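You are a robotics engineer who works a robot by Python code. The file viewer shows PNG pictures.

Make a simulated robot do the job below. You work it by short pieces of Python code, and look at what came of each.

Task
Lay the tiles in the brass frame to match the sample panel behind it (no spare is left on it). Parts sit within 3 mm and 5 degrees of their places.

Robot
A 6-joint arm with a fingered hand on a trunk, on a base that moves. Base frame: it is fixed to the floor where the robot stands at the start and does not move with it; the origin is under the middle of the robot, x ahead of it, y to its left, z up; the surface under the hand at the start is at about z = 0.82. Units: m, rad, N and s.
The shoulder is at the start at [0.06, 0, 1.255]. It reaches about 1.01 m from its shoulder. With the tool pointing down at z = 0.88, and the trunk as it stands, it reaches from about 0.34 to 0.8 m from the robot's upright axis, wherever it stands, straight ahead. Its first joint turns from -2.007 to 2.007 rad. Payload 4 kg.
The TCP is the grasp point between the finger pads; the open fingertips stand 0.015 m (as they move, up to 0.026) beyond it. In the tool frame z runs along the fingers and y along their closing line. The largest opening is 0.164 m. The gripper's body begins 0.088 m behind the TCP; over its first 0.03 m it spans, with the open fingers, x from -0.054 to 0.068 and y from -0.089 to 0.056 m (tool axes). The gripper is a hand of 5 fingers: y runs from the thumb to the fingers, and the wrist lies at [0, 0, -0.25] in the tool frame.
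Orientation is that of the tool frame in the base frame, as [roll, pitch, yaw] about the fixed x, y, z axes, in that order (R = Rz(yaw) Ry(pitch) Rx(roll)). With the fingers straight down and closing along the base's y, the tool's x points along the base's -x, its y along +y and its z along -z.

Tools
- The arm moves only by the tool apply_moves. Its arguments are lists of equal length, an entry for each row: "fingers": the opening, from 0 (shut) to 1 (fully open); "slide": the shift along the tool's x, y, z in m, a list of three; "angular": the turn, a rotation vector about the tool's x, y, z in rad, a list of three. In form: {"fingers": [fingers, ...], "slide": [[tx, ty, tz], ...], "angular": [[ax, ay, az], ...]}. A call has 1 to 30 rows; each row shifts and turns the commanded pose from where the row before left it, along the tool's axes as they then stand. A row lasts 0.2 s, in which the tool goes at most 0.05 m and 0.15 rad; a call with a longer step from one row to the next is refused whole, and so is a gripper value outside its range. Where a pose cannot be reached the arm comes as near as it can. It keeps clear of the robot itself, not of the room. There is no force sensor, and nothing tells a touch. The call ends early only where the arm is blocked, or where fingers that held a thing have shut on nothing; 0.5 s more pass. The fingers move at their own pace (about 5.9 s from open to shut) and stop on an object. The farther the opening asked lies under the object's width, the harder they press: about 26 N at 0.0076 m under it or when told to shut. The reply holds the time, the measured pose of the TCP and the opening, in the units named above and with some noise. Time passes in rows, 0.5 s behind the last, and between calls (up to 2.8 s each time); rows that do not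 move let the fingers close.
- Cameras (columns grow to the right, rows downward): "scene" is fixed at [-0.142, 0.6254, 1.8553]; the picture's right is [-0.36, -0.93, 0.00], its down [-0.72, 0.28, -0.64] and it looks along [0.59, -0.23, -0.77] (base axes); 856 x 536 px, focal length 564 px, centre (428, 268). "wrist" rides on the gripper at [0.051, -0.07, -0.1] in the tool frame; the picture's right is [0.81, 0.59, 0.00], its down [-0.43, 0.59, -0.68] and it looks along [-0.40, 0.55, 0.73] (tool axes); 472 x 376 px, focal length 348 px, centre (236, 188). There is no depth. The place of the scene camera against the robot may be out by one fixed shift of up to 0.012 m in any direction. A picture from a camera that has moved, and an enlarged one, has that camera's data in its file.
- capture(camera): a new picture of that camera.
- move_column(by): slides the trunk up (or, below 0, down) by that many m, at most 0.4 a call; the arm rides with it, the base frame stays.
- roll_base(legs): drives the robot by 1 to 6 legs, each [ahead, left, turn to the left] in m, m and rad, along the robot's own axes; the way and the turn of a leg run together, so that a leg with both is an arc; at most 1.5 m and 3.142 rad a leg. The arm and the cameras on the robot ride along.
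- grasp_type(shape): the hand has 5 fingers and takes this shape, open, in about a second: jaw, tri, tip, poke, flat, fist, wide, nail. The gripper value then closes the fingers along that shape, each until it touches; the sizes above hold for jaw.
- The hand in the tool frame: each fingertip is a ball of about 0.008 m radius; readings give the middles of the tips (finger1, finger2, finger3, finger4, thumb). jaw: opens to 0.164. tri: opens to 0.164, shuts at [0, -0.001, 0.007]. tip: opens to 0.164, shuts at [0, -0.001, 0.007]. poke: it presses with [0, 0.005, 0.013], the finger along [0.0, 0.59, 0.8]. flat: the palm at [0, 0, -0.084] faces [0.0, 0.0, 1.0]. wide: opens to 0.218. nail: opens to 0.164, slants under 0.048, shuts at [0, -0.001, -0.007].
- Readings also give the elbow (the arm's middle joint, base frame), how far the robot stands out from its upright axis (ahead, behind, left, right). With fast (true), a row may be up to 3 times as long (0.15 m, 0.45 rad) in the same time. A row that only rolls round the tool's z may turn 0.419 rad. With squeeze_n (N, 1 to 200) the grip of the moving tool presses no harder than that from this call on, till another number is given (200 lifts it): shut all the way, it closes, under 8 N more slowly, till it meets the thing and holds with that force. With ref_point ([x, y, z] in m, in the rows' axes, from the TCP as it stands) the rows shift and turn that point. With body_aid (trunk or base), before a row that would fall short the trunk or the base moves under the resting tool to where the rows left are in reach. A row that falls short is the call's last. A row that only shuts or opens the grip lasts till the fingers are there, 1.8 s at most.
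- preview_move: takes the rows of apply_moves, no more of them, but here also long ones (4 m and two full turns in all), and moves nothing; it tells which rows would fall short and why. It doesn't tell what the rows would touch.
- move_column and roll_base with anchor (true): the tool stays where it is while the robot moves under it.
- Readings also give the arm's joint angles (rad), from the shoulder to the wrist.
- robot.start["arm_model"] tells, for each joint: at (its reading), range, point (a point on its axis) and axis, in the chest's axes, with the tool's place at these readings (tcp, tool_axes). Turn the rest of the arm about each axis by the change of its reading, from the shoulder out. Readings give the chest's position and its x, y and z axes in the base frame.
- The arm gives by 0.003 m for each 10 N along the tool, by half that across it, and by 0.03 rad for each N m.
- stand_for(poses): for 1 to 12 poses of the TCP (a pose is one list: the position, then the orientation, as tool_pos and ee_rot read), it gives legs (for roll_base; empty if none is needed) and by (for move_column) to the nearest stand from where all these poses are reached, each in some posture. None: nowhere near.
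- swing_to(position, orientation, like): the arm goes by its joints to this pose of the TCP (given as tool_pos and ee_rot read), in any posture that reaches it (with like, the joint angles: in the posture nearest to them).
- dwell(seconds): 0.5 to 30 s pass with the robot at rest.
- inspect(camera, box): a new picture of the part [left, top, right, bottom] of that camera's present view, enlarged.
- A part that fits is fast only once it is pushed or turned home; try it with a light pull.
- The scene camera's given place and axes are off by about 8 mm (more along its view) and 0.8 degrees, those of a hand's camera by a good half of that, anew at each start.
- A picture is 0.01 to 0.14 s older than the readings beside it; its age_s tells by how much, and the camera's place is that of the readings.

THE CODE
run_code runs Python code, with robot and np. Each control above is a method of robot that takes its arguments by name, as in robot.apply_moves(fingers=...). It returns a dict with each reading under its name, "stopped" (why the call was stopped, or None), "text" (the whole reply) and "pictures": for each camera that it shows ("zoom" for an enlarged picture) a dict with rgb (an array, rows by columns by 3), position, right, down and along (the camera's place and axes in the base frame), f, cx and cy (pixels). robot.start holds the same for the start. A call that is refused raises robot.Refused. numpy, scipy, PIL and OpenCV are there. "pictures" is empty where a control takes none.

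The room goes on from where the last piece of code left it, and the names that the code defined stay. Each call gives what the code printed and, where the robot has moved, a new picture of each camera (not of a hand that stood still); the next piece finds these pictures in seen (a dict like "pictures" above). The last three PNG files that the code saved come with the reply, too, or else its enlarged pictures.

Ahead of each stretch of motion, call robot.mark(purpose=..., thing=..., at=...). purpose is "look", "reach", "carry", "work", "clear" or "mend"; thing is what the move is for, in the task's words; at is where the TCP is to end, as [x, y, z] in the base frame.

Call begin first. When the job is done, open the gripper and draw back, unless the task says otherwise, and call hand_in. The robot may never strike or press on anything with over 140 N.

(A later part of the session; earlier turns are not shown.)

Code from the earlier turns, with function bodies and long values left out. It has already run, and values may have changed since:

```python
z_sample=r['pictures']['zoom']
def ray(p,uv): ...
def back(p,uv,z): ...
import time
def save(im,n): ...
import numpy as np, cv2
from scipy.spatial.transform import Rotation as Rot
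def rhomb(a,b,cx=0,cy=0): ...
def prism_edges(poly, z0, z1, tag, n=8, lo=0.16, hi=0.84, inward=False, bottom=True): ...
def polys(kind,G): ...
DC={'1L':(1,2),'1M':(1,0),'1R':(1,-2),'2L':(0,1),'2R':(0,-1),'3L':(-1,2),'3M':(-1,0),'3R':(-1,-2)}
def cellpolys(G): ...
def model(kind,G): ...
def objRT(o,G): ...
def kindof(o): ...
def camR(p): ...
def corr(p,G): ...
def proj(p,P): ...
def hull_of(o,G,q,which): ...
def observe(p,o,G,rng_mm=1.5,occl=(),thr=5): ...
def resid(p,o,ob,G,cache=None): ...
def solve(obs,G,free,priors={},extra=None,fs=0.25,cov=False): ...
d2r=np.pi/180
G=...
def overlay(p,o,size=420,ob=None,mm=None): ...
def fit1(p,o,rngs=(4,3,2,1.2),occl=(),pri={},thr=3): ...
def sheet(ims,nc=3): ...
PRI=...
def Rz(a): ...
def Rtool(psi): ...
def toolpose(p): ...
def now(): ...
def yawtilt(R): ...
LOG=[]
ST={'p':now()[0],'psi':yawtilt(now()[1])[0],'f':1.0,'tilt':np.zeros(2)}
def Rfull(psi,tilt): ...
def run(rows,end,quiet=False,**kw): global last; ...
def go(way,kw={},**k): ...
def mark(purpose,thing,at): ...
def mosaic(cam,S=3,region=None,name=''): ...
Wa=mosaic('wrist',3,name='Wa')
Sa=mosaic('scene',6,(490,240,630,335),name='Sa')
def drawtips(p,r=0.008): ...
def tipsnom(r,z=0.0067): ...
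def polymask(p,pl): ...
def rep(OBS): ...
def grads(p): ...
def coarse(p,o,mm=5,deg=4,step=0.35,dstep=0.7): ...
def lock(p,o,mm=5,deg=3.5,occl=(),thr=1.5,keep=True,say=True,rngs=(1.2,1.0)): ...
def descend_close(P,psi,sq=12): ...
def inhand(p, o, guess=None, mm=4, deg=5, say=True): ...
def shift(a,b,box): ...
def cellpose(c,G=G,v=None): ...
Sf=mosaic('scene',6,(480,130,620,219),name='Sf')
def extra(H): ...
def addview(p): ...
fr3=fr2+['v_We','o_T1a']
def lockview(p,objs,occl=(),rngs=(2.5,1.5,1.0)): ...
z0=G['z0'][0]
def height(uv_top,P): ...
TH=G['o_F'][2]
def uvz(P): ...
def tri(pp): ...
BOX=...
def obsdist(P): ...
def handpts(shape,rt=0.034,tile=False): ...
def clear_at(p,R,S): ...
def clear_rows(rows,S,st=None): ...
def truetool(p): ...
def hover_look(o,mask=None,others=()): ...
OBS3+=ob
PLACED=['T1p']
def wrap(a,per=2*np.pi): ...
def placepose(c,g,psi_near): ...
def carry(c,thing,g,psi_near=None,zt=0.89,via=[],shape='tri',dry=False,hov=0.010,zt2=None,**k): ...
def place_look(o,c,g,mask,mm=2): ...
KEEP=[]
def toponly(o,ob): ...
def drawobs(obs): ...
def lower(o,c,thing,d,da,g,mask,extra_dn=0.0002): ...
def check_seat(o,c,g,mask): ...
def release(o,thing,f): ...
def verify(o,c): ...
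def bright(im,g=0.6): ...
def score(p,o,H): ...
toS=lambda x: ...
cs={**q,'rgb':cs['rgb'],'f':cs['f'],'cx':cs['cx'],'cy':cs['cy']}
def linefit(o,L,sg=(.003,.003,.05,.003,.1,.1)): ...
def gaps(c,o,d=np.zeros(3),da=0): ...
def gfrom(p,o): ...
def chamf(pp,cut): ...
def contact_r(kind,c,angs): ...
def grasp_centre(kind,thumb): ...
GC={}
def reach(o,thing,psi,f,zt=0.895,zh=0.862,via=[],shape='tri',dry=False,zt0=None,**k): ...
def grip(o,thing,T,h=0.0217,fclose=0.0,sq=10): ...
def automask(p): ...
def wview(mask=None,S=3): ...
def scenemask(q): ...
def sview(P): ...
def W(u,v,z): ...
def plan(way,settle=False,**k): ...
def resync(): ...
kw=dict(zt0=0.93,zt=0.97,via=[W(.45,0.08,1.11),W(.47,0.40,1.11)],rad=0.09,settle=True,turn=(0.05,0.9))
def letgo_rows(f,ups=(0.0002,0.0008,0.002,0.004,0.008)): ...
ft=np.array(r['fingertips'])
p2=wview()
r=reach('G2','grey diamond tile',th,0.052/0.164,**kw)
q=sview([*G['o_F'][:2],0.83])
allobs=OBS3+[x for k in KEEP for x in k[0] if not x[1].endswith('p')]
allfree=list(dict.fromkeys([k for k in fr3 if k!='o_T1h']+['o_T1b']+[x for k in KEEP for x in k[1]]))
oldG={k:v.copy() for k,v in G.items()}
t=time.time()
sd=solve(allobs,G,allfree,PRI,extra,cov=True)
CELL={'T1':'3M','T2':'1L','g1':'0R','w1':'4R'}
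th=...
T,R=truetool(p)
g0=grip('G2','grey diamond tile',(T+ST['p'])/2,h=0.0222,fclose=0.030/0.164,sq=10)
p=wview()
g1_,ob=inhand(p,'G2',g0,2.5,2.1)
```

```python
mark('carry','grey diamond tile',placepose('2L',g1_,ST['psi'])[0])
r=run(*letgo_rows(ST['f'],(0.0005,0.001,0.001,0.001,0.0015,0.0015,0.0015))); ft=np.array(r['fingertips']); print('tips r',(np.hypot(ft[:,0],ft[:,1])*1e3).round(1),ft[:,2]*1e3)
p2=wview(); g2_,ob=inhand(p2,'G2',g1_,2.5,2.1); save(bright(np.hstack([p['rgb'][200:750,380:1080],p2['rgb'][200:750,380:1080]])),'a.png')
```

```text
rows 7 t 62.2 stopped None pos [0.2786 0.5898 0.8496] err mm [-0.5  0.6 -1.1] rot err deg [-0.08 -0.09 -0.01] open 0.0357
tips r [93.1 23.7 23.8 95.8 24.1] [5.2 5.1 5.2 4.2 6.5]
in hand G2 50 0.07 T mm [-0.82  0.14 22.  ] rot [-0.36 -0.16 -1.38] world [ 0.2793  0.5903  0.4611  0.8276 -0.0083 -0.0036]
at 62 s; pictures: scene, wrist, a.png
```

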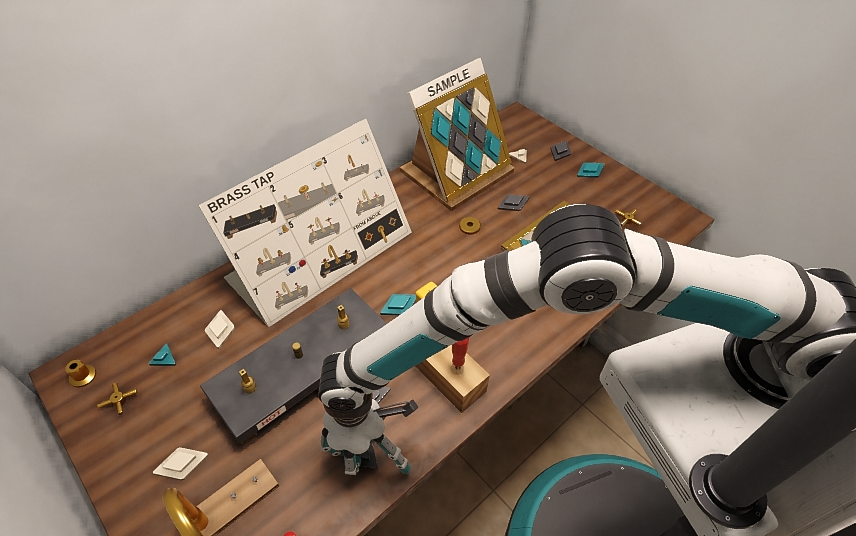

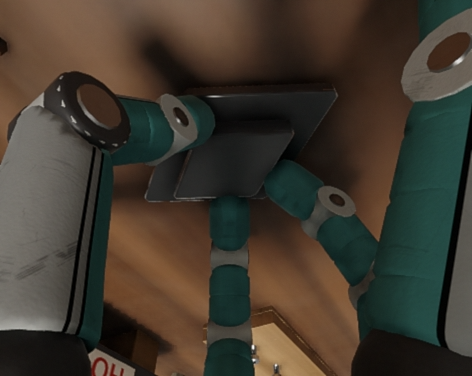

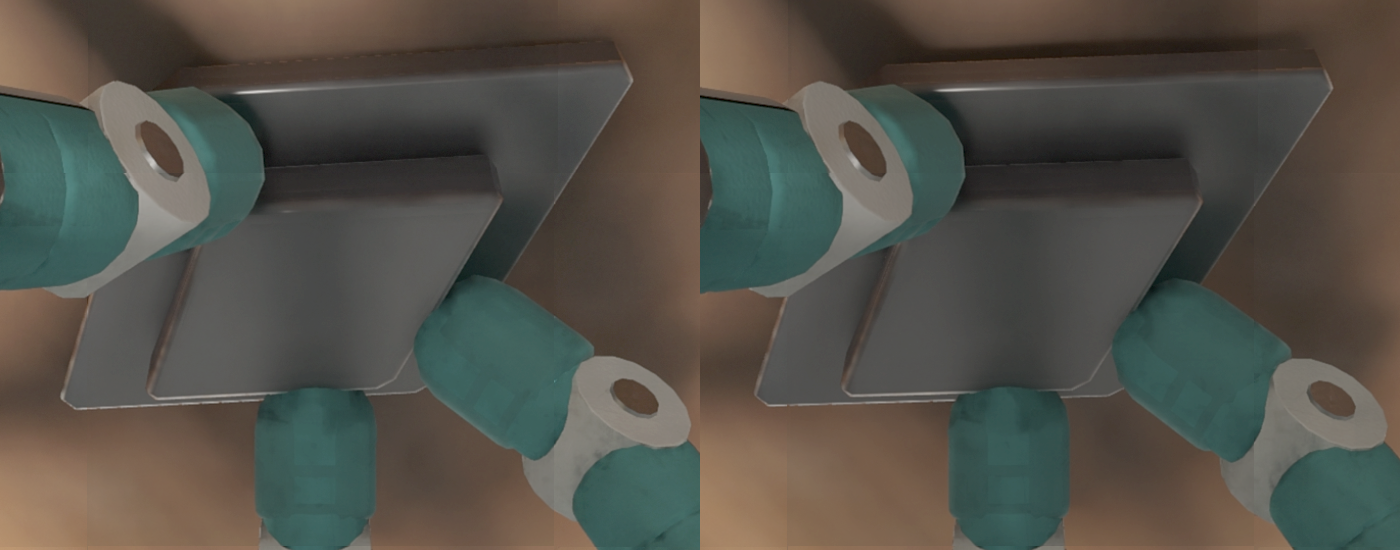

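```python
def sideclear(c,thumb_deg,occupied,gc=None):
    # distance of the idle fingertips from the bosses of laid tiles (mm), thumb direction in the tile's axes
    kind='D' if c in DC else 'T'; P,th=cellpose(c); gc=grasp_centre(kind,thumb_deg*d2r)[0] if gc is None else gc
    C=P[:2]+Rz(th)[:2,:2]@gc; out=[]
    for r,z in ((.094,.005),(.100,.0035),(.105,0),(.110,-.004)):
        best=99
        for sg in (72,-72):
            a=th+(thumb_deg+sg)*d2r; X=C+r*np.array([np.cos(a),np.sin(a)])
            for k in occupied:
                Q,t2=cellpose(k); bo=chamf(polys('D' if k in DC else 'T',G)[1],0.002); x=Rz(-t2)[:2,:2]@(X-Q[:2])*1e3
                best=min(best,np.hypot(max(0,-cv2.pointPolygonTest(bo,tuple(map(float,x)),True)),max(0,(0.022-z-0.016)*1e3))-8.5)
        out.append(round(float(best),1))
    return out
print(sideclear('2R',-90,CELL.values()),sideclear('2L',-90,CELL.values()))
kw=dict(zt=0.97,zt2=0.93,via=[W(.47,0.40,1.11),W(.47,0.08,1.11)],rad=0.09,settle=True,acc=0.012,vmax=0.044)
r=carry('2R','grey diamond tile',g2_,**kw); print(r['fingertips'])
d,da,g3_=place_look('G2','2R',g2_,None); print(last['tool_pos'],ST['p'])
save(bright(drawobs(KEEP[-1][0])[:850],0.8),'b.png')
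```

```text
[13.0, 15.7, 19.2, 23.7] [-1.3, 3.8, 9.2, 15.2]
clearance (np.float64(0.0208), 'slab', 0) 30 psi 22.41220378138636 every row is in reach
rows 30 t 68.8 stopped None pos [ 0.5909 -0.066   0.8627] err mm [ 0.2  0.4 -0.7] rot err deg [ 0.01 -0.1   0.2 ] open 0.0343
[[0.0884, -0.0293, 0.0052], [0.0142, 0.0188, 0.0057], [-0.0137, 0.0187, 0.0049], [-0.0908, -0.0304, 0.0042], [-0.0003, -0.0241, 0.0065]]
in hand G2 44 0.156 T mm [-0.35  0.08 22.55] rot [ 0.14 -0.75  0.59] world [ 0.5912 -0.0658  0.4049  0.8402  0.0019 -0.0147]
W36_/F:52:0.10
W36_/F:51:0.10 W36_/T1p:12:0.15 W36_/T2p:34:0.10 W36_/w1p:1:0.47
wrist only d [ 0.09 -0.87 -8.94] -2.2
S37_ G2h 44 0.239 shift [-0.63  1.21 -1.23  0.43 -0.69  0.69]
W36_/G2h:44:0.11 S37_/G2h:45:0.24
both d [ 0.13 -1.31 -8.34] -1.98 tilt [ 0.46 -1.36] tool-cmd [ 0.3  1.1 -0.5]
[0.5907, -0.0652, 0.8617] [ 0.5907 -0.0664  0.8635]
at 69 s; pictures: scene, wrist, a.png, b.png
```

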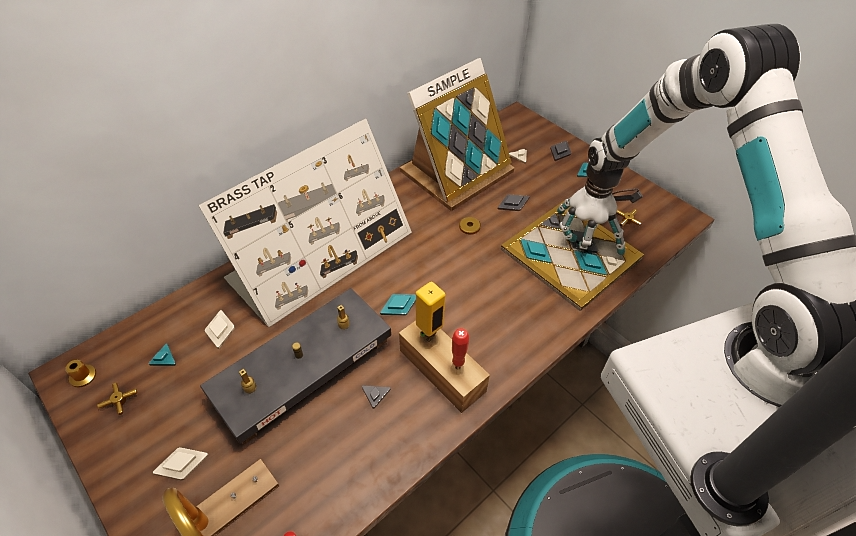

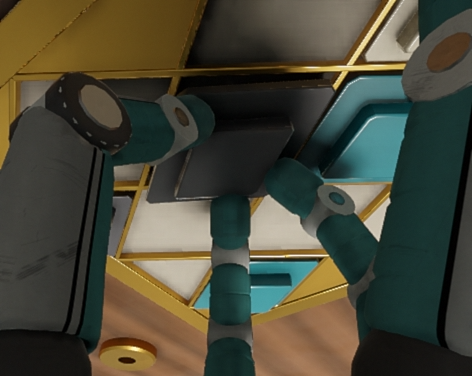

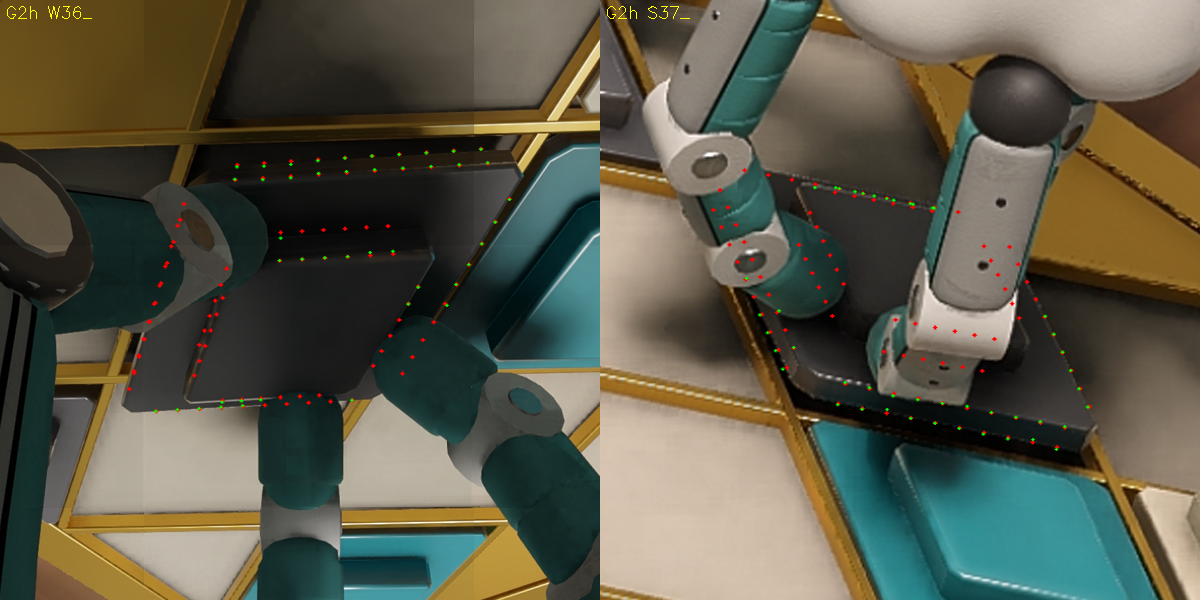

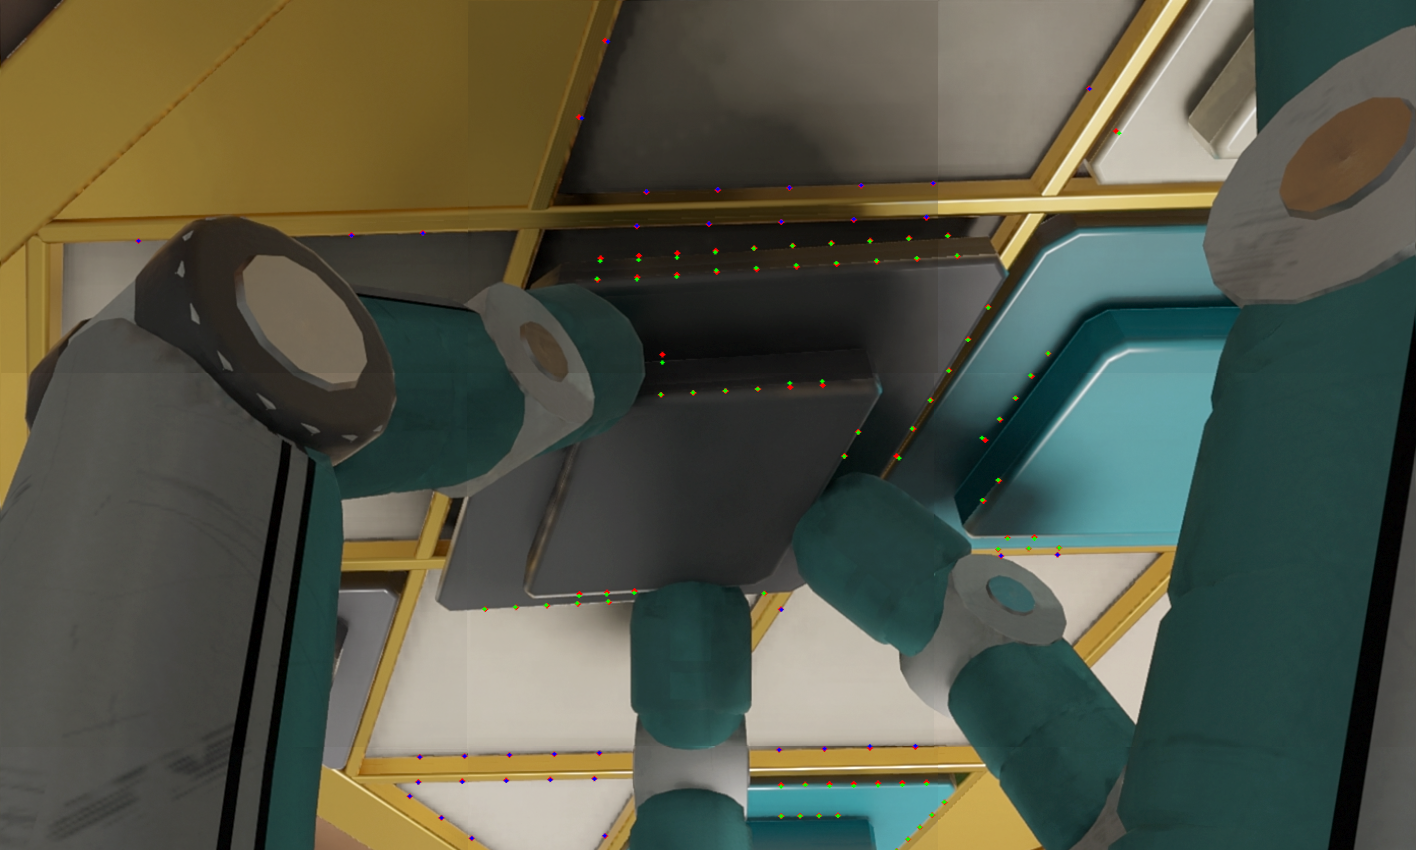

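```python
e=lower('G2','2R','grey diamond tile',np.array([0.0001,-0.0009,-0.0085]),-2.0*d2r,g3_,None,extra_dn=0.0); print(last['fingertips'])
occ=list(CELL.values())+['2R']
def options(o,c,occ,sh=None):
    x,y,th=G['o_'+o]; kind=kindof(o); sh=np.array([0.06,0]) if sh is None else np.array(sh)
    for a in ((-90,90,57.4,-57.4,122.6,-122.6,0,180) if kind=='D' else (57.4,-57.4,180,0,90,-90)):
        gc,rr=grasp_centre(kind,a*d2r); X=np.array([x,y])+Rz(th)[:2,:2]@gc; psi=th+(a+90)*d2r
        az=np.arctan2(*(X-sh)[::-1]); psi=az-np.pi/2+wrap(psi-az+np.pi/2)
        cl=min(clear_at(np.array([*X,z]),Rtool(psi),handpts('tri',rr.max()*1e-3+0.005)) for z in (0.842,0.87,0.9))
        t2=cellpose(c)[1]; ps2=[(round((t2/d2r+b+90+270)%360-270),sideclear(c,b,occ)) for b in ((a,a+180) if kind=='D' else (a,))]
        if cl[0]>0.002: print(o,'thumb',a,'psi',round(psi/d2r),'J7',round((az-np.pi/2-psi)/d2r),'clear',float(cl[0]),cl[1],'->',c,ps2)
options('T3','3R',occ); options('G1','2L',occ+['3R'])
```

```text
rows 3 t 69.6 stopped None pos [ 0.5915 -0.0673  0.8545] err mm [ 0.7 -0.1 -0.5] rot err deg [-0.03 -0.05  0.15] open 0.0336
[0.5921, -0.0652, 0.8543]
W38_/F:39:0.12 W38_/T1p:14:0.16 W38_/T2p:30:0.22 W38_/w1p:1:0.44
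by hand pose: tile - cell [-0.11 -0.03  0.66] 0.19
seen: tile - cell [ 0.26 -0.31  0.63] -1.58 tilt [ 0.62 -0.31]
[[0.0884, -0.0293, 0.0052], [0.0127, 0.0192, 0.0064], [-0.0141, 0.018, 0.0044], [-0.0908, -0.0304, 0.0042], [-0.0003, -0.0241, 0.0065]]
T3 thumb 180 psi 10 J7 -63 clear 0.013 block -> 3R [(-69, [13.1, 19.0, 24.3, 29.9]), (-249, [13.1, 19.0, 24.3, 29.9])]
G1 thumb -90 psi -84 J7 -4 clear 0.0052 washer -> 2L [(21, [-1.3, 3.8, 9.2, 15.2]), (-159, [-1.3, 3.8, 9.2, 15.2])]
G1 thumb 90 psi -264 J7 176 clear 0.0115 sbase -> 2L [(-159, [-1.3, 3.8, 9.2, 15.2]), (21, [-1.3, 3.8, 9.2, 15.2])]
G1 thumb -57.4 psi -52 J7 -36 clear 0.0281 sbase -> 2L [(54, [-2.2, -1.0, 1.9, 5.6]), (-126, [0.4, 2.5, 5.7, 10.6])]
G1 thumb 122.6 psi -232 J7 143 clear 0.009 washer -> 2L [(-126, [0.4, 2.5, 5.7, 10.6]), (54, [-2.2, -1.0, 1.9, 5.6])]
G1 thumb -122.6 psi -117 J7 28 clear 0.0204 washer -> 2L [(-12, [-2.2, -1.0, 1.9, 5.6]), (-192, [29.8, 28.2, 27.6, 28.1])]
at 70 s; pictures: scene, wrist, a.png
```

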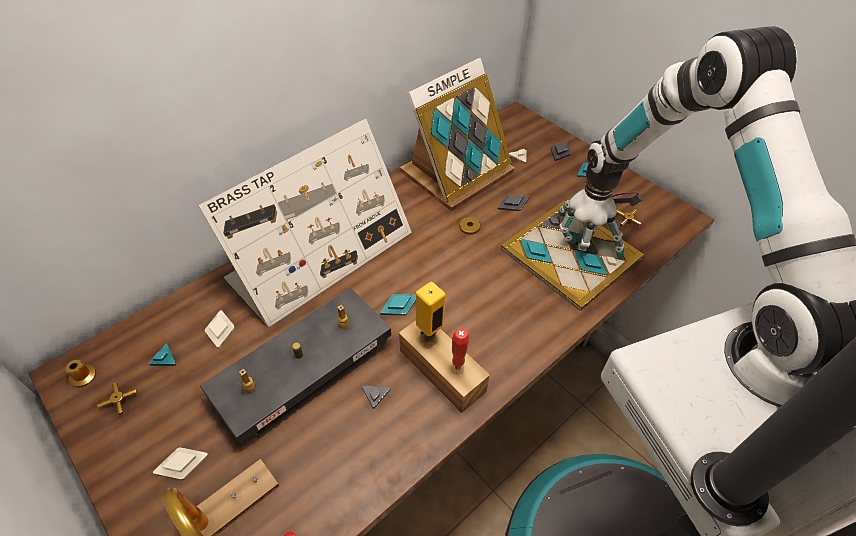

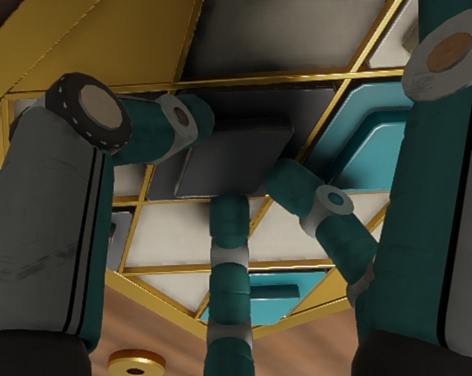

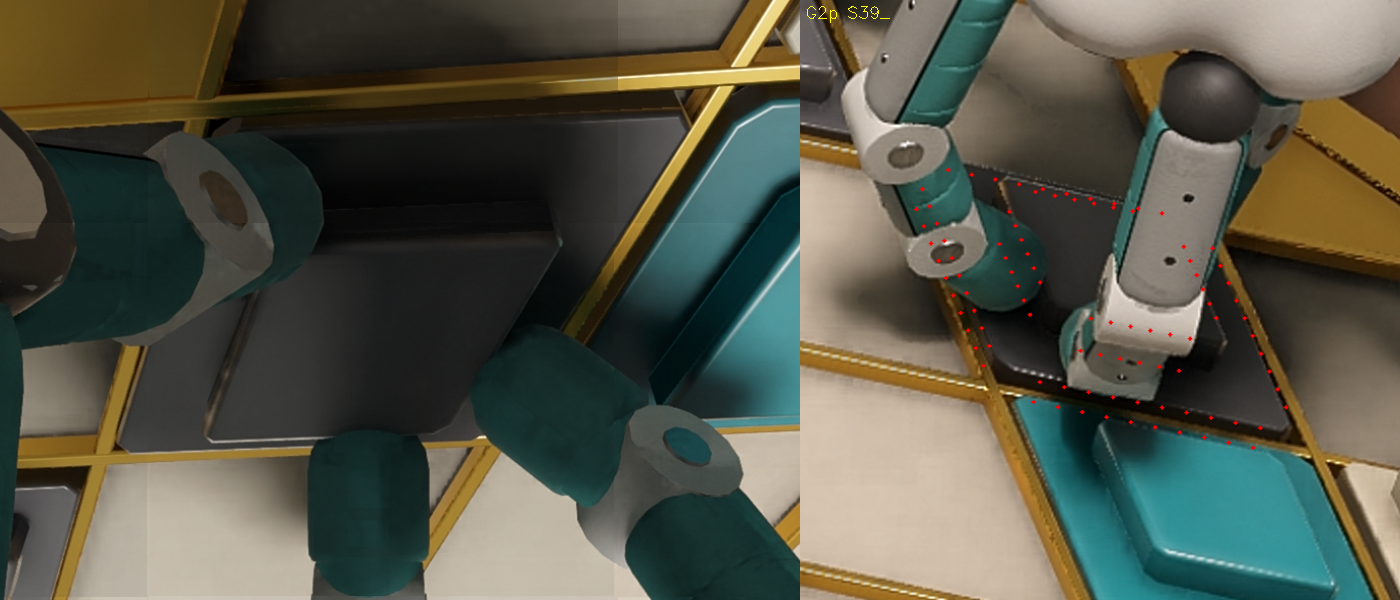

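```python
def letgo(o,c,thing,f,up=(0.0002,0.0004,0.001,0.002,0.005,0.012,0.018,0.018,0.012,0.005)):
    mark('clear',thing,ST['p']+[0,0,sum(up)]); rows,end=letgo_rows(f,up); r=run(rows,end); PLACED.append(o+'p'); CELL[o]=c; return r
r=letgo('G2','2R','grey diamond tile',0.042/0.164,(0,0.002,0.007,0.014,0.018,0.018,0.012,0.005))
save(verify('G2','2R'),'a.png')
def leg_to(u,v,head):
    x,y,h=last['robot x, y, heading']; D=Rz(-h)[:2,:2]@(np.array(W(u,v,0)[:2])-[x,y]); t=head-h
    V=np.array([[np.sin(t)/t,-(1-np.cos(t))/t],[(1-np.cos(t))/t,np.sin(t)/t]]); return [*np.linalg.solve(V,D).tolist(),float(t)]
leg=leg_to(0.135,-0.19,TH); print(leg)
def pose6(u,v,z,psi): return [float(a) for a in W(u,v,z)]+Rot.from_matrix(Rtool(psi*d2r)).as_euler('xyz').tolist()
print(robot.stand_for(poses=[pose6(.8626,-.42,.842,-29),pose6(.8626,-.42,.9,-29),pose6(.474,-.307,.853,21),pose6(.686,.177,.842,100),pose6(.69,-.52,.842,-80)])['text'])
print(robot.stand_for(poses=[pose6(.8926,.5133,.842,-11),pose6(.8926,.5133,.92,-11),pose6(.584,-.307,.853,21),pose6(.673,.71,.842,90),pose6(.544,.358,.842,65)])['text'])
```

```text
rows 8 t 72.7 stopped None pos [ 0.5912 -0.0661  0.9316] err mm [0.4 1.1 0.7] rot err deg [-0.16 -0.12  0.25] open 0.04
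laid G2 2R [0.63 0.06] 0.26 0.16
[0.16617944680590485, -0.16196291998501947, 0.3595697618832838]
legs: [[0.225, 0.0, 0.0]]
by: -0.1
legs: [[0.15, 0.3, 0.0]]
by: 0.0
at 73 s; pictures: scene, wrist, a.png
```

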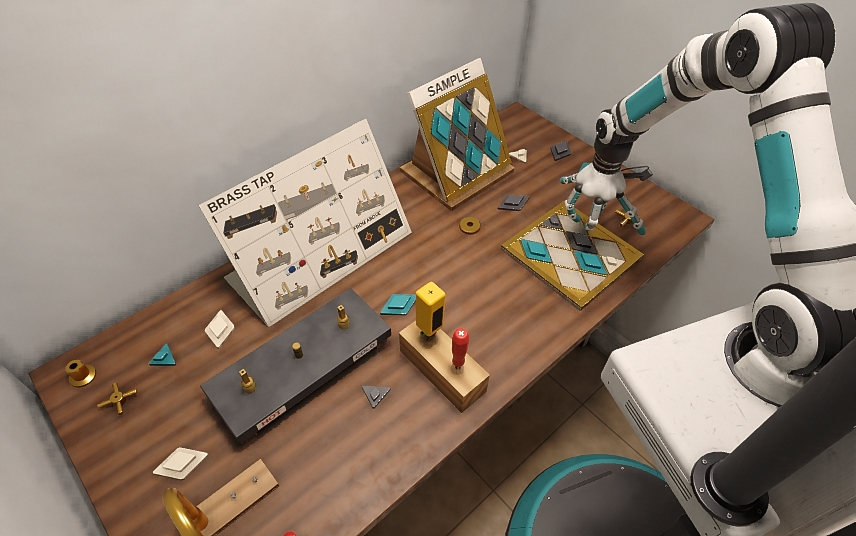

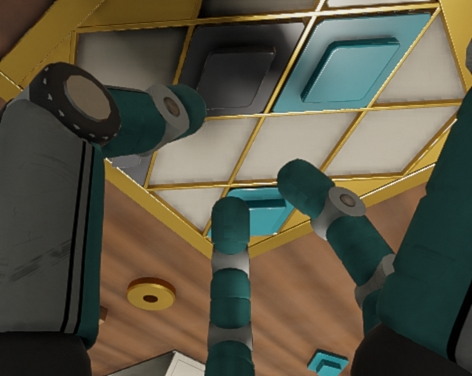

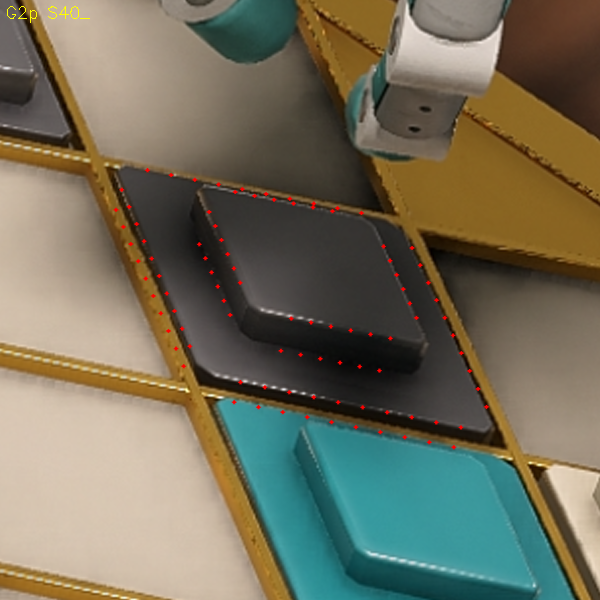

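```python
ims=[verify(o,c) for o,c in CELL.items()]
q=sview([*G['o_F'][:2],0.83]); lock(q,'F',1.0,0.01,occl=PLACED)
save(cv2.resize(sheet(ims),None,fx=0.7,fy=0.7),'a.png')
mark('reach','white triangle tile',[*G['o_w2'][:2],0.842])
r=robot.roll_base(legs=[leg]); print(r['text']); last=r
print({k:v for k,v in robot.capture(camera='scene')['pictures']['scene'].items() if k!='rgb'})
pp,RR=now(); print(pp,uvz(pp),yawtilt(RR)/d2r,uvz([*r['robot x, y, heading'][:2],0]))
```

```text
laid T1 3M [0.06 0.14] -0.01 0.16
laid T2 1L [ 0.93 -0.26] 0.18 0.13
laid g1 0R [0.65 0.75] -0.01 0.18
laid w1 4R [ 0.21 -1.05] -0.34 0.09
laid G2 2R [0.64 0.07] 0.28 0.17
S46_ F 150 0.052 shift [ 0.04 -0.03 -0.01]
clock: 74.7
tool_pos: [0.7657, 0.0166, 0.9307]
ee_rot: [-3.14, -0.003, -2.425]
opening: 0.04
shape: tri
fingertips: [[0.1133, -0.0359, -0.0115], [0.0179, 0.023, 0.0077], [-0.0172, 0.0228, 0.0069], [-0.1112, -0.0359, -0.01], [0.0009, -0.028, 0.0068]]
joint angles: [0.124, 0.744, 0.0, 1.778, -0.003, 0.618, -2.051]
elbow: [0.5061, -0.0475, 1.4879]
trunk travel left (down, up): [-0.783, 0.207]
robot x, y, heading: [0.1888, -0.1254, 0.358]
stands out: [0.721, 0.353, 0.308, 0.309]
chest position: [0.1908, -0.1278, 1.2554]
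chest axes: [[0.9367, 0.3501, -0.0021], [-0.3501, 0.9367, -0.0004], [0.0018, 0.0011, 1.0]]
{'position': array([-0.142 ,  0.6254,  1.8553]), 'right': array([-0.3628, -0.9319,  0.    ]), 'down': array([-0.7197,  0.2802, -0.6352]), 'along': array([ 0.592 , -0.2304, -0.7723]), 'f': 564.5, 'cx': 428.0, 'cy': 268.0, 'age_s': 0.122}
[0.7643 0.0162 0.9299] [ 0.7201 -0.2567  0.9299] [41.1539 -0.1212  0.0346] [ 0.1319 -0.1843  0.    ]
at 75 s; pictures: scene, wrist, a.png
```

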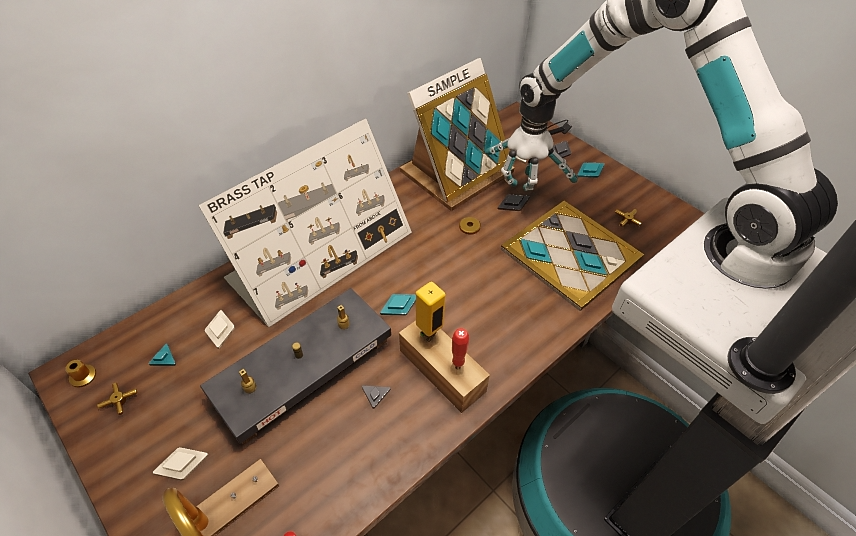

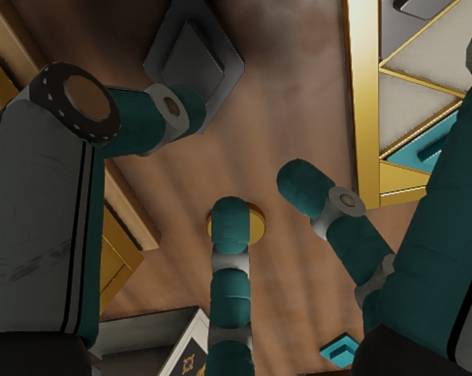

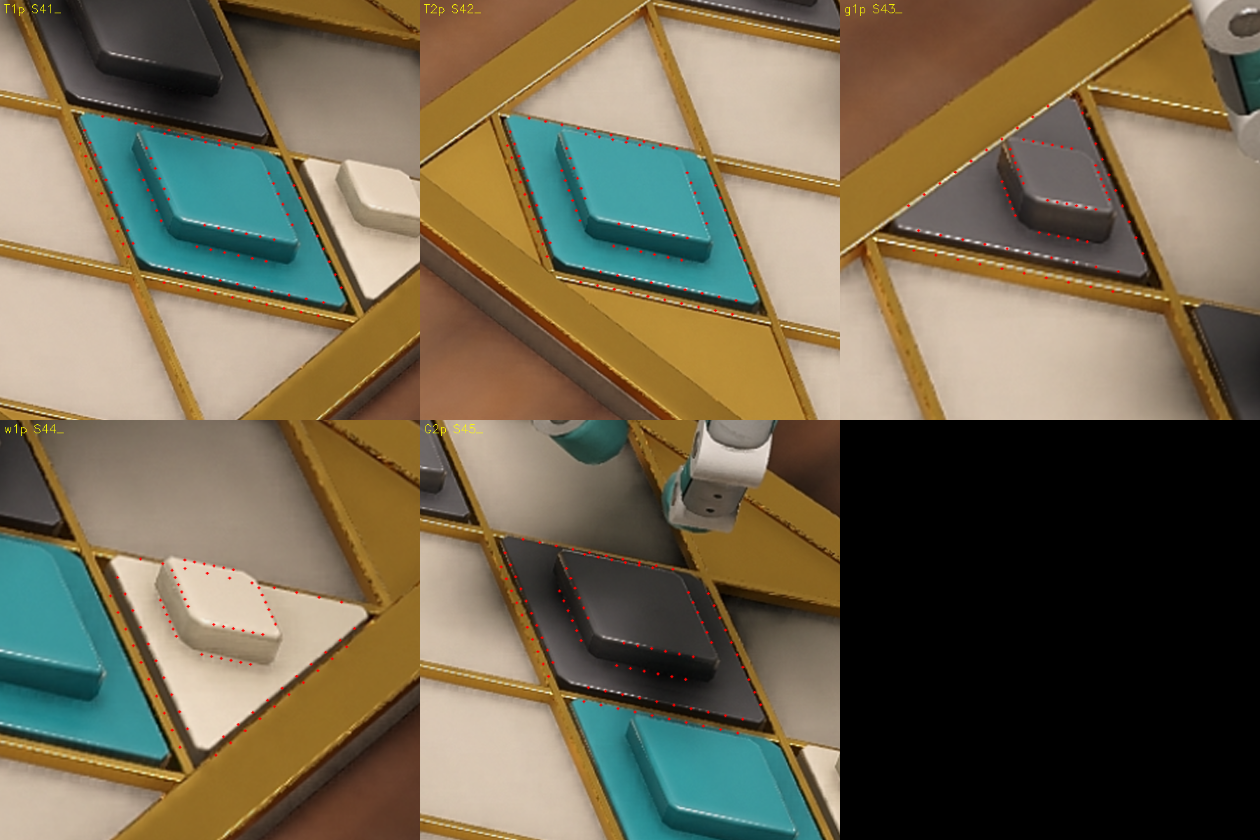

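```python
ST.update(p=(pp+np.array(r['tool_pos']))/2,psi=yawtilt(RR)[0]-0.1*d2r); LOG.append(({k:v for k,v in r.items() if k!='pictures'},pp,RR,dict(ST)))
p=wview(); lock(p,'G1',5,2.1); lock(p,'F',5,1.4,occl=PLACED)
zs=corr({**z_sample,'cam':'scene'},G); sf=corr(Sf,G)
print('base bottom corner',uvz(back(sf,(205,249),z0)))
for z in (0.835,0.84,0.845): print(z,'base top',uvz(back(sf,(207,223),z)),'panel foot',uvz(back(sf,(190,196),z+0.003)),uvz(back(zs,(355,507),z+0.003)))
for z in (1.08,1.10,1.12): print(z,uvz(back(zs,[(463,28),(229,141)],z)).ravel())
SH=np.array(r['chest position'][:2])+0.06*np.array(r['chest axes'][0][:2]); print(np.linalg.norm(G['o_w2'][:2]-SH),uvz([*G['o_w2'][:2],0]))
options('w2','0L',list(CELL.values()),SH)
x,y,th=G['o_w2']
kw=dict(zt=0.91,via=[W(.765,-.40,0.92)],turn=(0,0.75),settle=True,zh=0.864)
reach('w2','white triangle tile',th+32.6*d2r,0.034/0.164,dry=True,**kw)
save(p['rgb'][::2,::2],'a.png')
```

```text
W47_ G1 26 0.358 shift [ 0.33 -0.62 -0.2 ]
W47_ F 20 0.093 shift [-0.87 -0.63 -0.02]
base bottom corner [ 0.8293 -0.3561  0.8205]
0.835 base top [ 0.8308 -0.3564  0.835 ] panel foot [ 0.8469 -0.3615  0.838 ] [ 0.849  -0.1226  0.838 ]
0.84 base top [ 0.8272 -0.3515  0.84  ] panel foot [ 0.8432 -0.3567  0.843 ] [ 0.8453 -0.1189  0.843 ]
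0.845 base top [ 0.8236 -0.3467  0.845 ] panel foot [ 0.8395 -0.3518  0.848 ] [ 0.8416 -0.1153  0.848 ]
1.08 [ 1.006  -0.3694  1.08    1.0071 -0.1329  1.08  ]
1.1 [ 0.9824 -0.3437  1.1     0.9835 -0.1133  1.1   ]
1.12 [ 0.9588 -0.318   1.12    0.9598 -0.0937  1.12  ]
0.7094328912410326 [ 0.8633 -0.4198  0.    ]
clearance (np.float64(-0.011), 'sample', 14) 18 at grasp (np.float64(-0.011), 'sample') every row is in reach
at 75 s; pictures: scene, wrist, a.png
```

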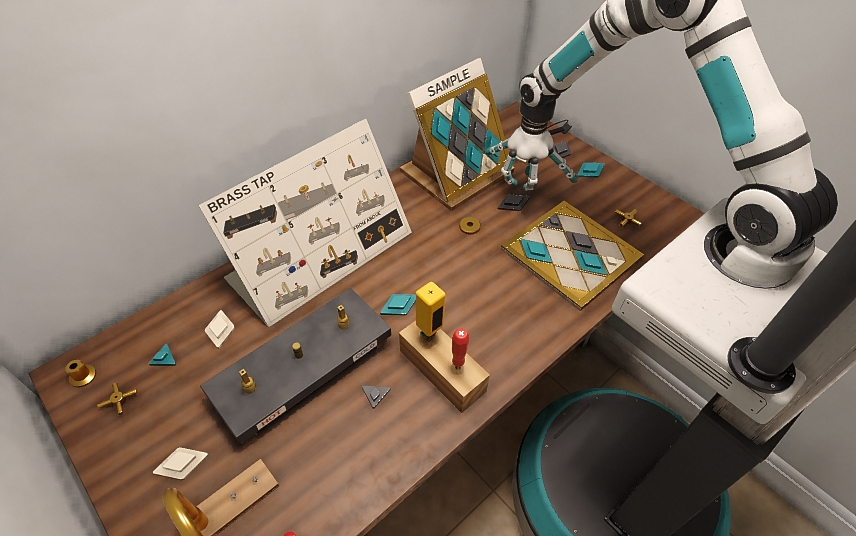

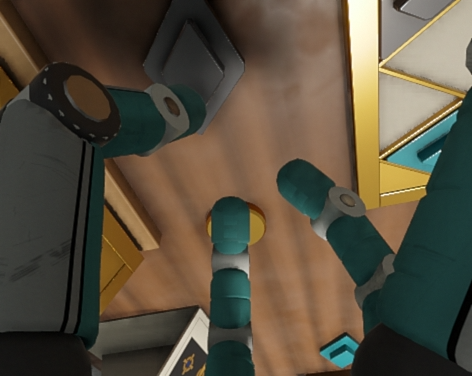

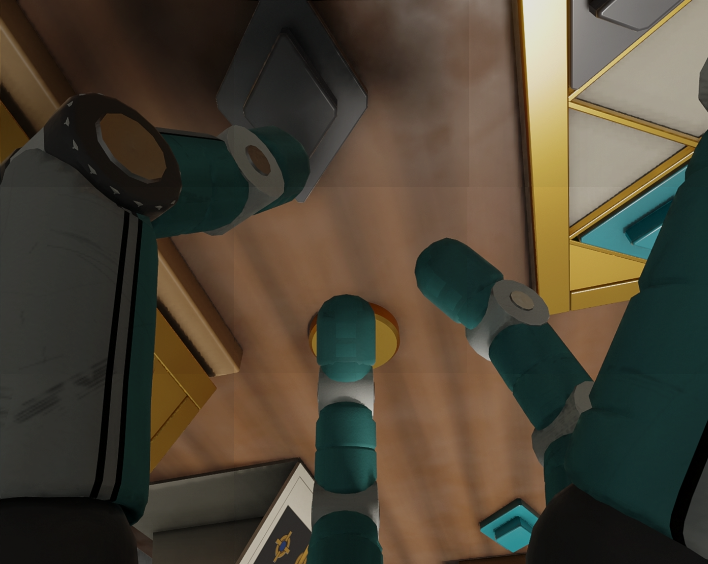

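```python
def inplane(pic,uv,ang,off):
    q=corr(pic,G); T,R=pic['tool']; e=np.array([np.cos(ang*d2r),np.sin(ang*d2r),0]); n=np.array([-e[1],e[0],0])
    o=R.T@(q['position']-T); d=R.T@ray(q,uv); t=(np.sign(o@n)*off-o@n)/(d@n); X=o+t*d; return (np.array([X@e,X[2]])*1e3).round(1)
print('r33.6',inplane(Sa,(206,263),126,.009),inplane(Sa,(229,320),126,.0085),inplane(Sa,(264,158),126,0),'tip',inplane(Sa,(267,331),126,0))
print('r10.6',inplane(cs,(20,60),126,.009),inplane(cs,(162,298),126,.0085))
print('side',inplane(Sa,(580,372),-18,.009),inplane(Sa,(619,450),-18,.0085),inplane(Sa,(530,235),-18,0))
print('wrist f2 distal',inplane(Wa,(1076,612),54,.0085),'thumb',inplane(Wa,(205,258),-90,.010),inplane(Wa,(480,285),-90,.0085))
```

```text
r33.6 [ 61.6 -40. ] [49.2 -8. ] [ 48.2 -86.7] tip [33.1  8.3]
r10.6 [ 47.6 -39.6] [ 30.8 -10.8]
side [ 79.1 -49. ] [100.2 -22.8] [ 46.  -86.6]
wrist f2 distal [50.1 -7.5] thumb [ 63.4 -40.8] [ 43.7 -11.6]
at 75 s; pictures: none, as the robot has not moved
```

```python
def handpts(shape,rt=0.034,tile=False):
    S=[]
    def seg(a,pts,r):
        for (r0,z0_),(r1,z1) in zip(pts[:-1],pts[1:]):
            for t in np.linspace(0,1,6): rr=r0+(r1-r0)*t; S.append([rr*np.cos(a*d2r),rr*np.sin(a*d2r),z0_+(z1-z0_)*t,r])
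    for a in (54,126,-90,-18,198):
        if shape=='tri' and a in(-18,198): seg(a,[(.047,-.087),(.079,-.049),(.118,-.009)],.011); seg(a,[(.118,-.009),(.094,.005)],.009)
        else: seg(a,[(.047,-.087),(min(.041+rt*.61,.0615+(rt-.0336)*.45,.075),-.040),(.022+.81*rt,-.009),(rt,.007)],.0105)
        seg(a,[(.038,-.105),(.02,-.14)],.021)
    for a in range(0,360,30): seg(a,[(.028,-.105),(.02,-.14),(.028,-.3)],.02)
    seg(-54,[(.04,-.135),(.095,-.112)],.02)
    if tile:
        for a in range(0,360,30): seg(a,[(0,.019),(tile if tile is not True else TILER[0],.019)],.003)
    return np.array(S)
TILER=[0.047]
def obsdist(P):
    U=uvz(P); out={}
    for k,b in BOX.items():
        lo=np.array(b[0::2]); hi=np.array(b[1::2]); out[k]=np.linalg.norm(np.maximum(0,np.maximum(lo-U,U-hi)),axis=1)
    for k,(u0,z0_,u1,z1,v0,v1) in {'card':(.83,.82,.972,1.095,.005,.438),'sample':(.843,.84,.992,1.092,-.360,-.118)}.items():
        n=np.array([-(z1-z0_),u1-u0]); n/=np.linalg.norm(n); d=np.maximum(0,(U[:,0]-u0)*n[0]+(U[:,2]-z0_)*n[1])
        out[k]=np.sqrt(d**2+np.maximum(0,np.maximum(v0-U[:,1],U[:,1]-v1))**2+np.maximum(0,U[:,2]-z1)**2)
    return out
BOX['G3']=(.78,.822,-.552,-.495,.82,.837)
x,y,th=G['o_w2']
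for a in range(-100,100,10):
    gc,rr=grasp_centre('T',a*d2r); X=np.array([x,y])+Rz(th)[:2,:2]@gc; psi=th+(a+90)*d2r
    print(a,round(psi/d2r),(gc*1e3).round(1),rr.round(1),[min(clear_at(np.array([*X,z]),Rtool(psi),handpts(sh,rr.max()*1e-3+0.0045)) for z in (0.841,0.86,0.9)) for sh in ('tri',)],sideclear('0L',a,list(CELL.values()),gc))
```

```text
-100 -71 [-11.8  -3.1] [26.4 26.3 26.4] [(np.float64(-0.009), 'sbase')] [6.9, 12.8, 18.2, 24.1]
-90 -61 [-9.3 -2.9] [23.7 23.7 23.7] [(np.float64(0.0001), 'sample')] [11.1, 16.8, 22.0, 27.6]
-80 -51 [-7.4 -1.3] [21.6 21.6 21.6] [(np.float64(-0.004), 'sample')] [23.2, 27.7, 32.0, 36.9]
-70 -41 [-5.8  0.3] [20.4 20.4 20.4] [(np.float64(-0.007), 'sample')] [31.3, 27.6, 25.2, 23.4]
-60 -31 [-4.1  1.9] [19.9 19.9 19.9] [(np.float64(-0.0088), 'sample')] [20.5, 14.9, 10.9, 8.7]
-50 -21 [-2.2  3. ] [20.2 20.2 20.2] [(np.float64(-0.009), 'sample')] [5.0, 3.0, 4.1, 7.2]
-40 -11 [-0.2  3.9] [21.2 21.3 21.2] [(np.float64(-0.0062), 'sample')] [-6.7, -6.0, -2.5, 1.5]
-30 -1 [1.7 5.1] [23.3 23.3 23.3] [(np.float64(-0.0004), 'sample')] [-7.5, -6.0, -2.5, 1.5]
-20 9 [2.1 8.4] [25.1 25.1 25. ] [(np.float64(0.0039), 'sample')] [0.8, 3.0, 5.7, 9.1]
-10 19 [-2.7 13.6] [21.5 22.  21.8] [(np.float64(-0.0004), 'sample')] [22.7, 25.7, 28.5, 31.8]
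0 29 [-1.3 -0. ] [26.5 26.5 26.5] [(np.float64(-0.0049), 'sample')] [14.9, 20.7, 25.9, 31.5]
10 39 [ -2.7 -13.6] [21.5 21.8 22. ] [(np.float64(-0.0059), 'sample')] [-3.0, 2.6, 8.0, 13.7]
20 49 [ 2.1 -8.4] [25.1 25.  25.1] [(np.float64(-0.007), 'G3')] [-1.6, 4.6, 10.3, 16.4]
30 59 [ 1.7 -5.1] [23.3 23.3 23.3] [(np.float64(-0.009), 'G3')] [7.2, 12.9, 18.1, 23.6]
40 69 [-0.2 -3.9] [21.2 21.2 21.3] [(np.float64(-0.0098), 'sample')] [16.6, 21.6, 26.4, 31.6]
50 79 [-2.2 -3. ] [20.2 20.2 20.2] [(np.float64(-0.011), 'sample')] [15.9, 21.8, 27.1, 32.7]
60 89 [-4.1 -1.9] [19.9 19.9 19.9] [(np.float64(-0.011), 'sample')] [21.4, 26.5, 31.2, 36.4]
70 99 [-5.8 -0.3] [20.4 20.4 20.4] [(np.float64(-0.011), 'sample')] [32.4, 34.0, 31.8, 30.1]
80 109 [-7.4  1.3] [21.6 21.6 21.6] [(np.float64(-0.011), 'sample')] [25.9, 20.8, 17.3, 15.0]
90 119 [-9.3  2.9] [23.7 23.7 23.7] [(np.float64(-0.011), 'sample')] [11.9, 9.4, 8.8, 10.3]
at 75 s; pictures: none, as the robot has not moved
```

```python
for a in range(-94,-72,2):
    psi=th+(a+90)*d2r; print(a,min(clear_at(np.array([x,y,z]),Rtool(psi),handpts('tri',0.0205)) for z in (0.841,0.86,0.9)),sideclear('0L',a,list(CELL.values()),np.zeros(2)))
print(uvz(cellpose('0L')[0]),np.arctan2(*(cellpose('0L')[0][:2]-SH)[::-1])/d2r)
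```

```text
-94 (np.float64(-0.009), 'sbase') [18.0, 23.7, 28.8, 34.3]
-92 (np.float64(-0.006), 'sbase') [19.2, 24.9, 30.0, 35.4]
-90 (np.float64(-0.003), 'sbase') [20.7, 26.2, 31.2, 36.6]
-88 (np.float64(-0.0001), 'sbase') [22.3, 27.6, 32.5, 37.8]
-86 (np.float64(0.0028), 'sbase') [24.0, 29.2, 34.0, 39.2]
-84 (np.float64(0.0056), 'sbase') [25.9, 31.0, 35.6, 40.7]
-82 (np.float64(0.0071), 'sample') [27.9, 32.8, 37.4, 40.1]
-80 (np.float64(0.006), 'sample') [30.0, 34.8, 38.1, 36.7]
-78 (np.float64(0.0049), 'sample') [32.2, 36.7, 34.8, 33.3]
-76 (np.float64(0.0039), 'sample') [34.4, 33.6, 31.6, 30.0]
-74 (np.float64(0.0029), 'sample') [33.6, 30.6, 28.4, 26.8]
[ 0.6164 -0.2018  0.8315] 18.917118233262922
at 75 s; pictures: none, as the robot has not moved
```

```python
GC['w2']=np.array([0.0,-0.0004])
kw=dict(zt=0.905,via=[W(.775,-.41,0.918)],turn=(0,0.72),settle=True,zh=0.866,fat=0)
r=reach('w2','white triangle tile',th+7*d2r,0.026/0.164,**kw); print(r['joint angles'],r['fingertips'])
p,ob,T=hover_look('w2'); KEEP.append((ob,['v_'+p['name']])); q=sview(ST['p']+[0,0,0.02])
save(np.hstack([overlay(p,'w2',528,ob[0][2]),q['rgb']]),'a.png')
```

```text
clearance (np.float64(0.0036), 'sample', 18) 24 at grasp (np.float64(0.0073), 'sbase') every row is in reach
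Traceback (most recent call last):
  File "code57", line 4, in <module>
    r=reach('w2','white triangle tile',th+7*d2r,0.026/0.164,**kw); print(r['joint angles'],r['fingertips'])
  File "code39", line 31, in reach
    assert c[0]>0.004
           ^^^^^^^^^^
AssertionError
at 75 s; pictures: scene, wrist
```

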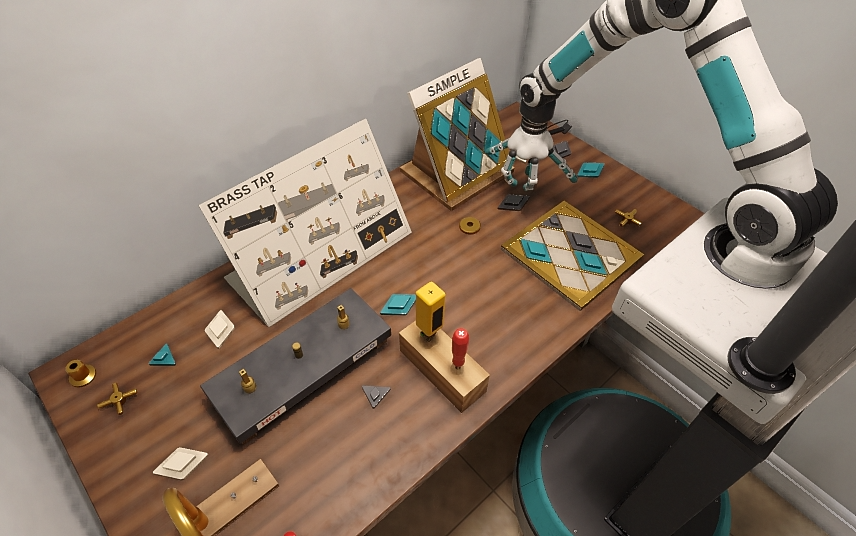

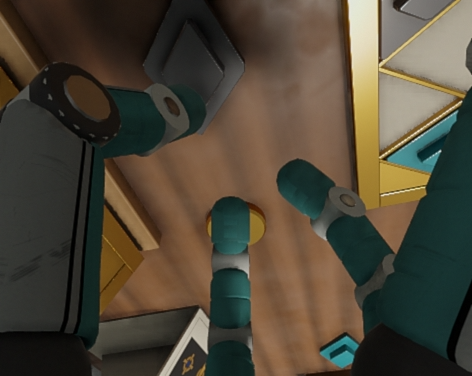

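```python
ST['f']=0.026/0.164; kw['via']=[W(.775,-.42,0.918)]
r=reach('w2','white triangle tile',th+7*d2r,0.026/0.164,**kw); print(r['joint angles'],r['fingertips'])
p,ob,T=hover_look('w2'); KEEP.append((ob,['v_'+p['name']])); q=sview(ST['p']+[0,0,0.02])
save(np.hstack([overlay(p,'w2',528,ob[0][2]),q['rgb']]),'a.png')
```

```text
clearance (np.float64(0.0075), 'sample', 18) 24 at grasp (np.float64(0.0073), 'sbase') every row is in reach
rows 24 t 80.7 stopped None pos [ 0.9567 -0.0852  0.866 ] err mm [0.9 0.4 0. ] rot err deg [-0.36 -0.09  0.42] open 0.0258
[0.325, 1.311, 0.0, 0.843, -0.005, 0.984, -0.595] [[0.1121, -0.0364, -0.0103], [0.0124, 0.0171, 0.0069], [-0.0123, 0.017, 0.0073], [-0.1134, -0.037, -0.0114], [0.0002, -0.0214, 0.0068]]
W48_ w2 42 0.138 shift [ 1.39 -1.65  0.07]
W48_/w2:42:0.17
true tool [ 0.9556 -0.0837  0.8658] minus cmd mm [-0.2  1.9 -0.2] read-cmd [ 0.   0.1 -0.1]
at 81 s; pictures: scene, wrist, a.png
```

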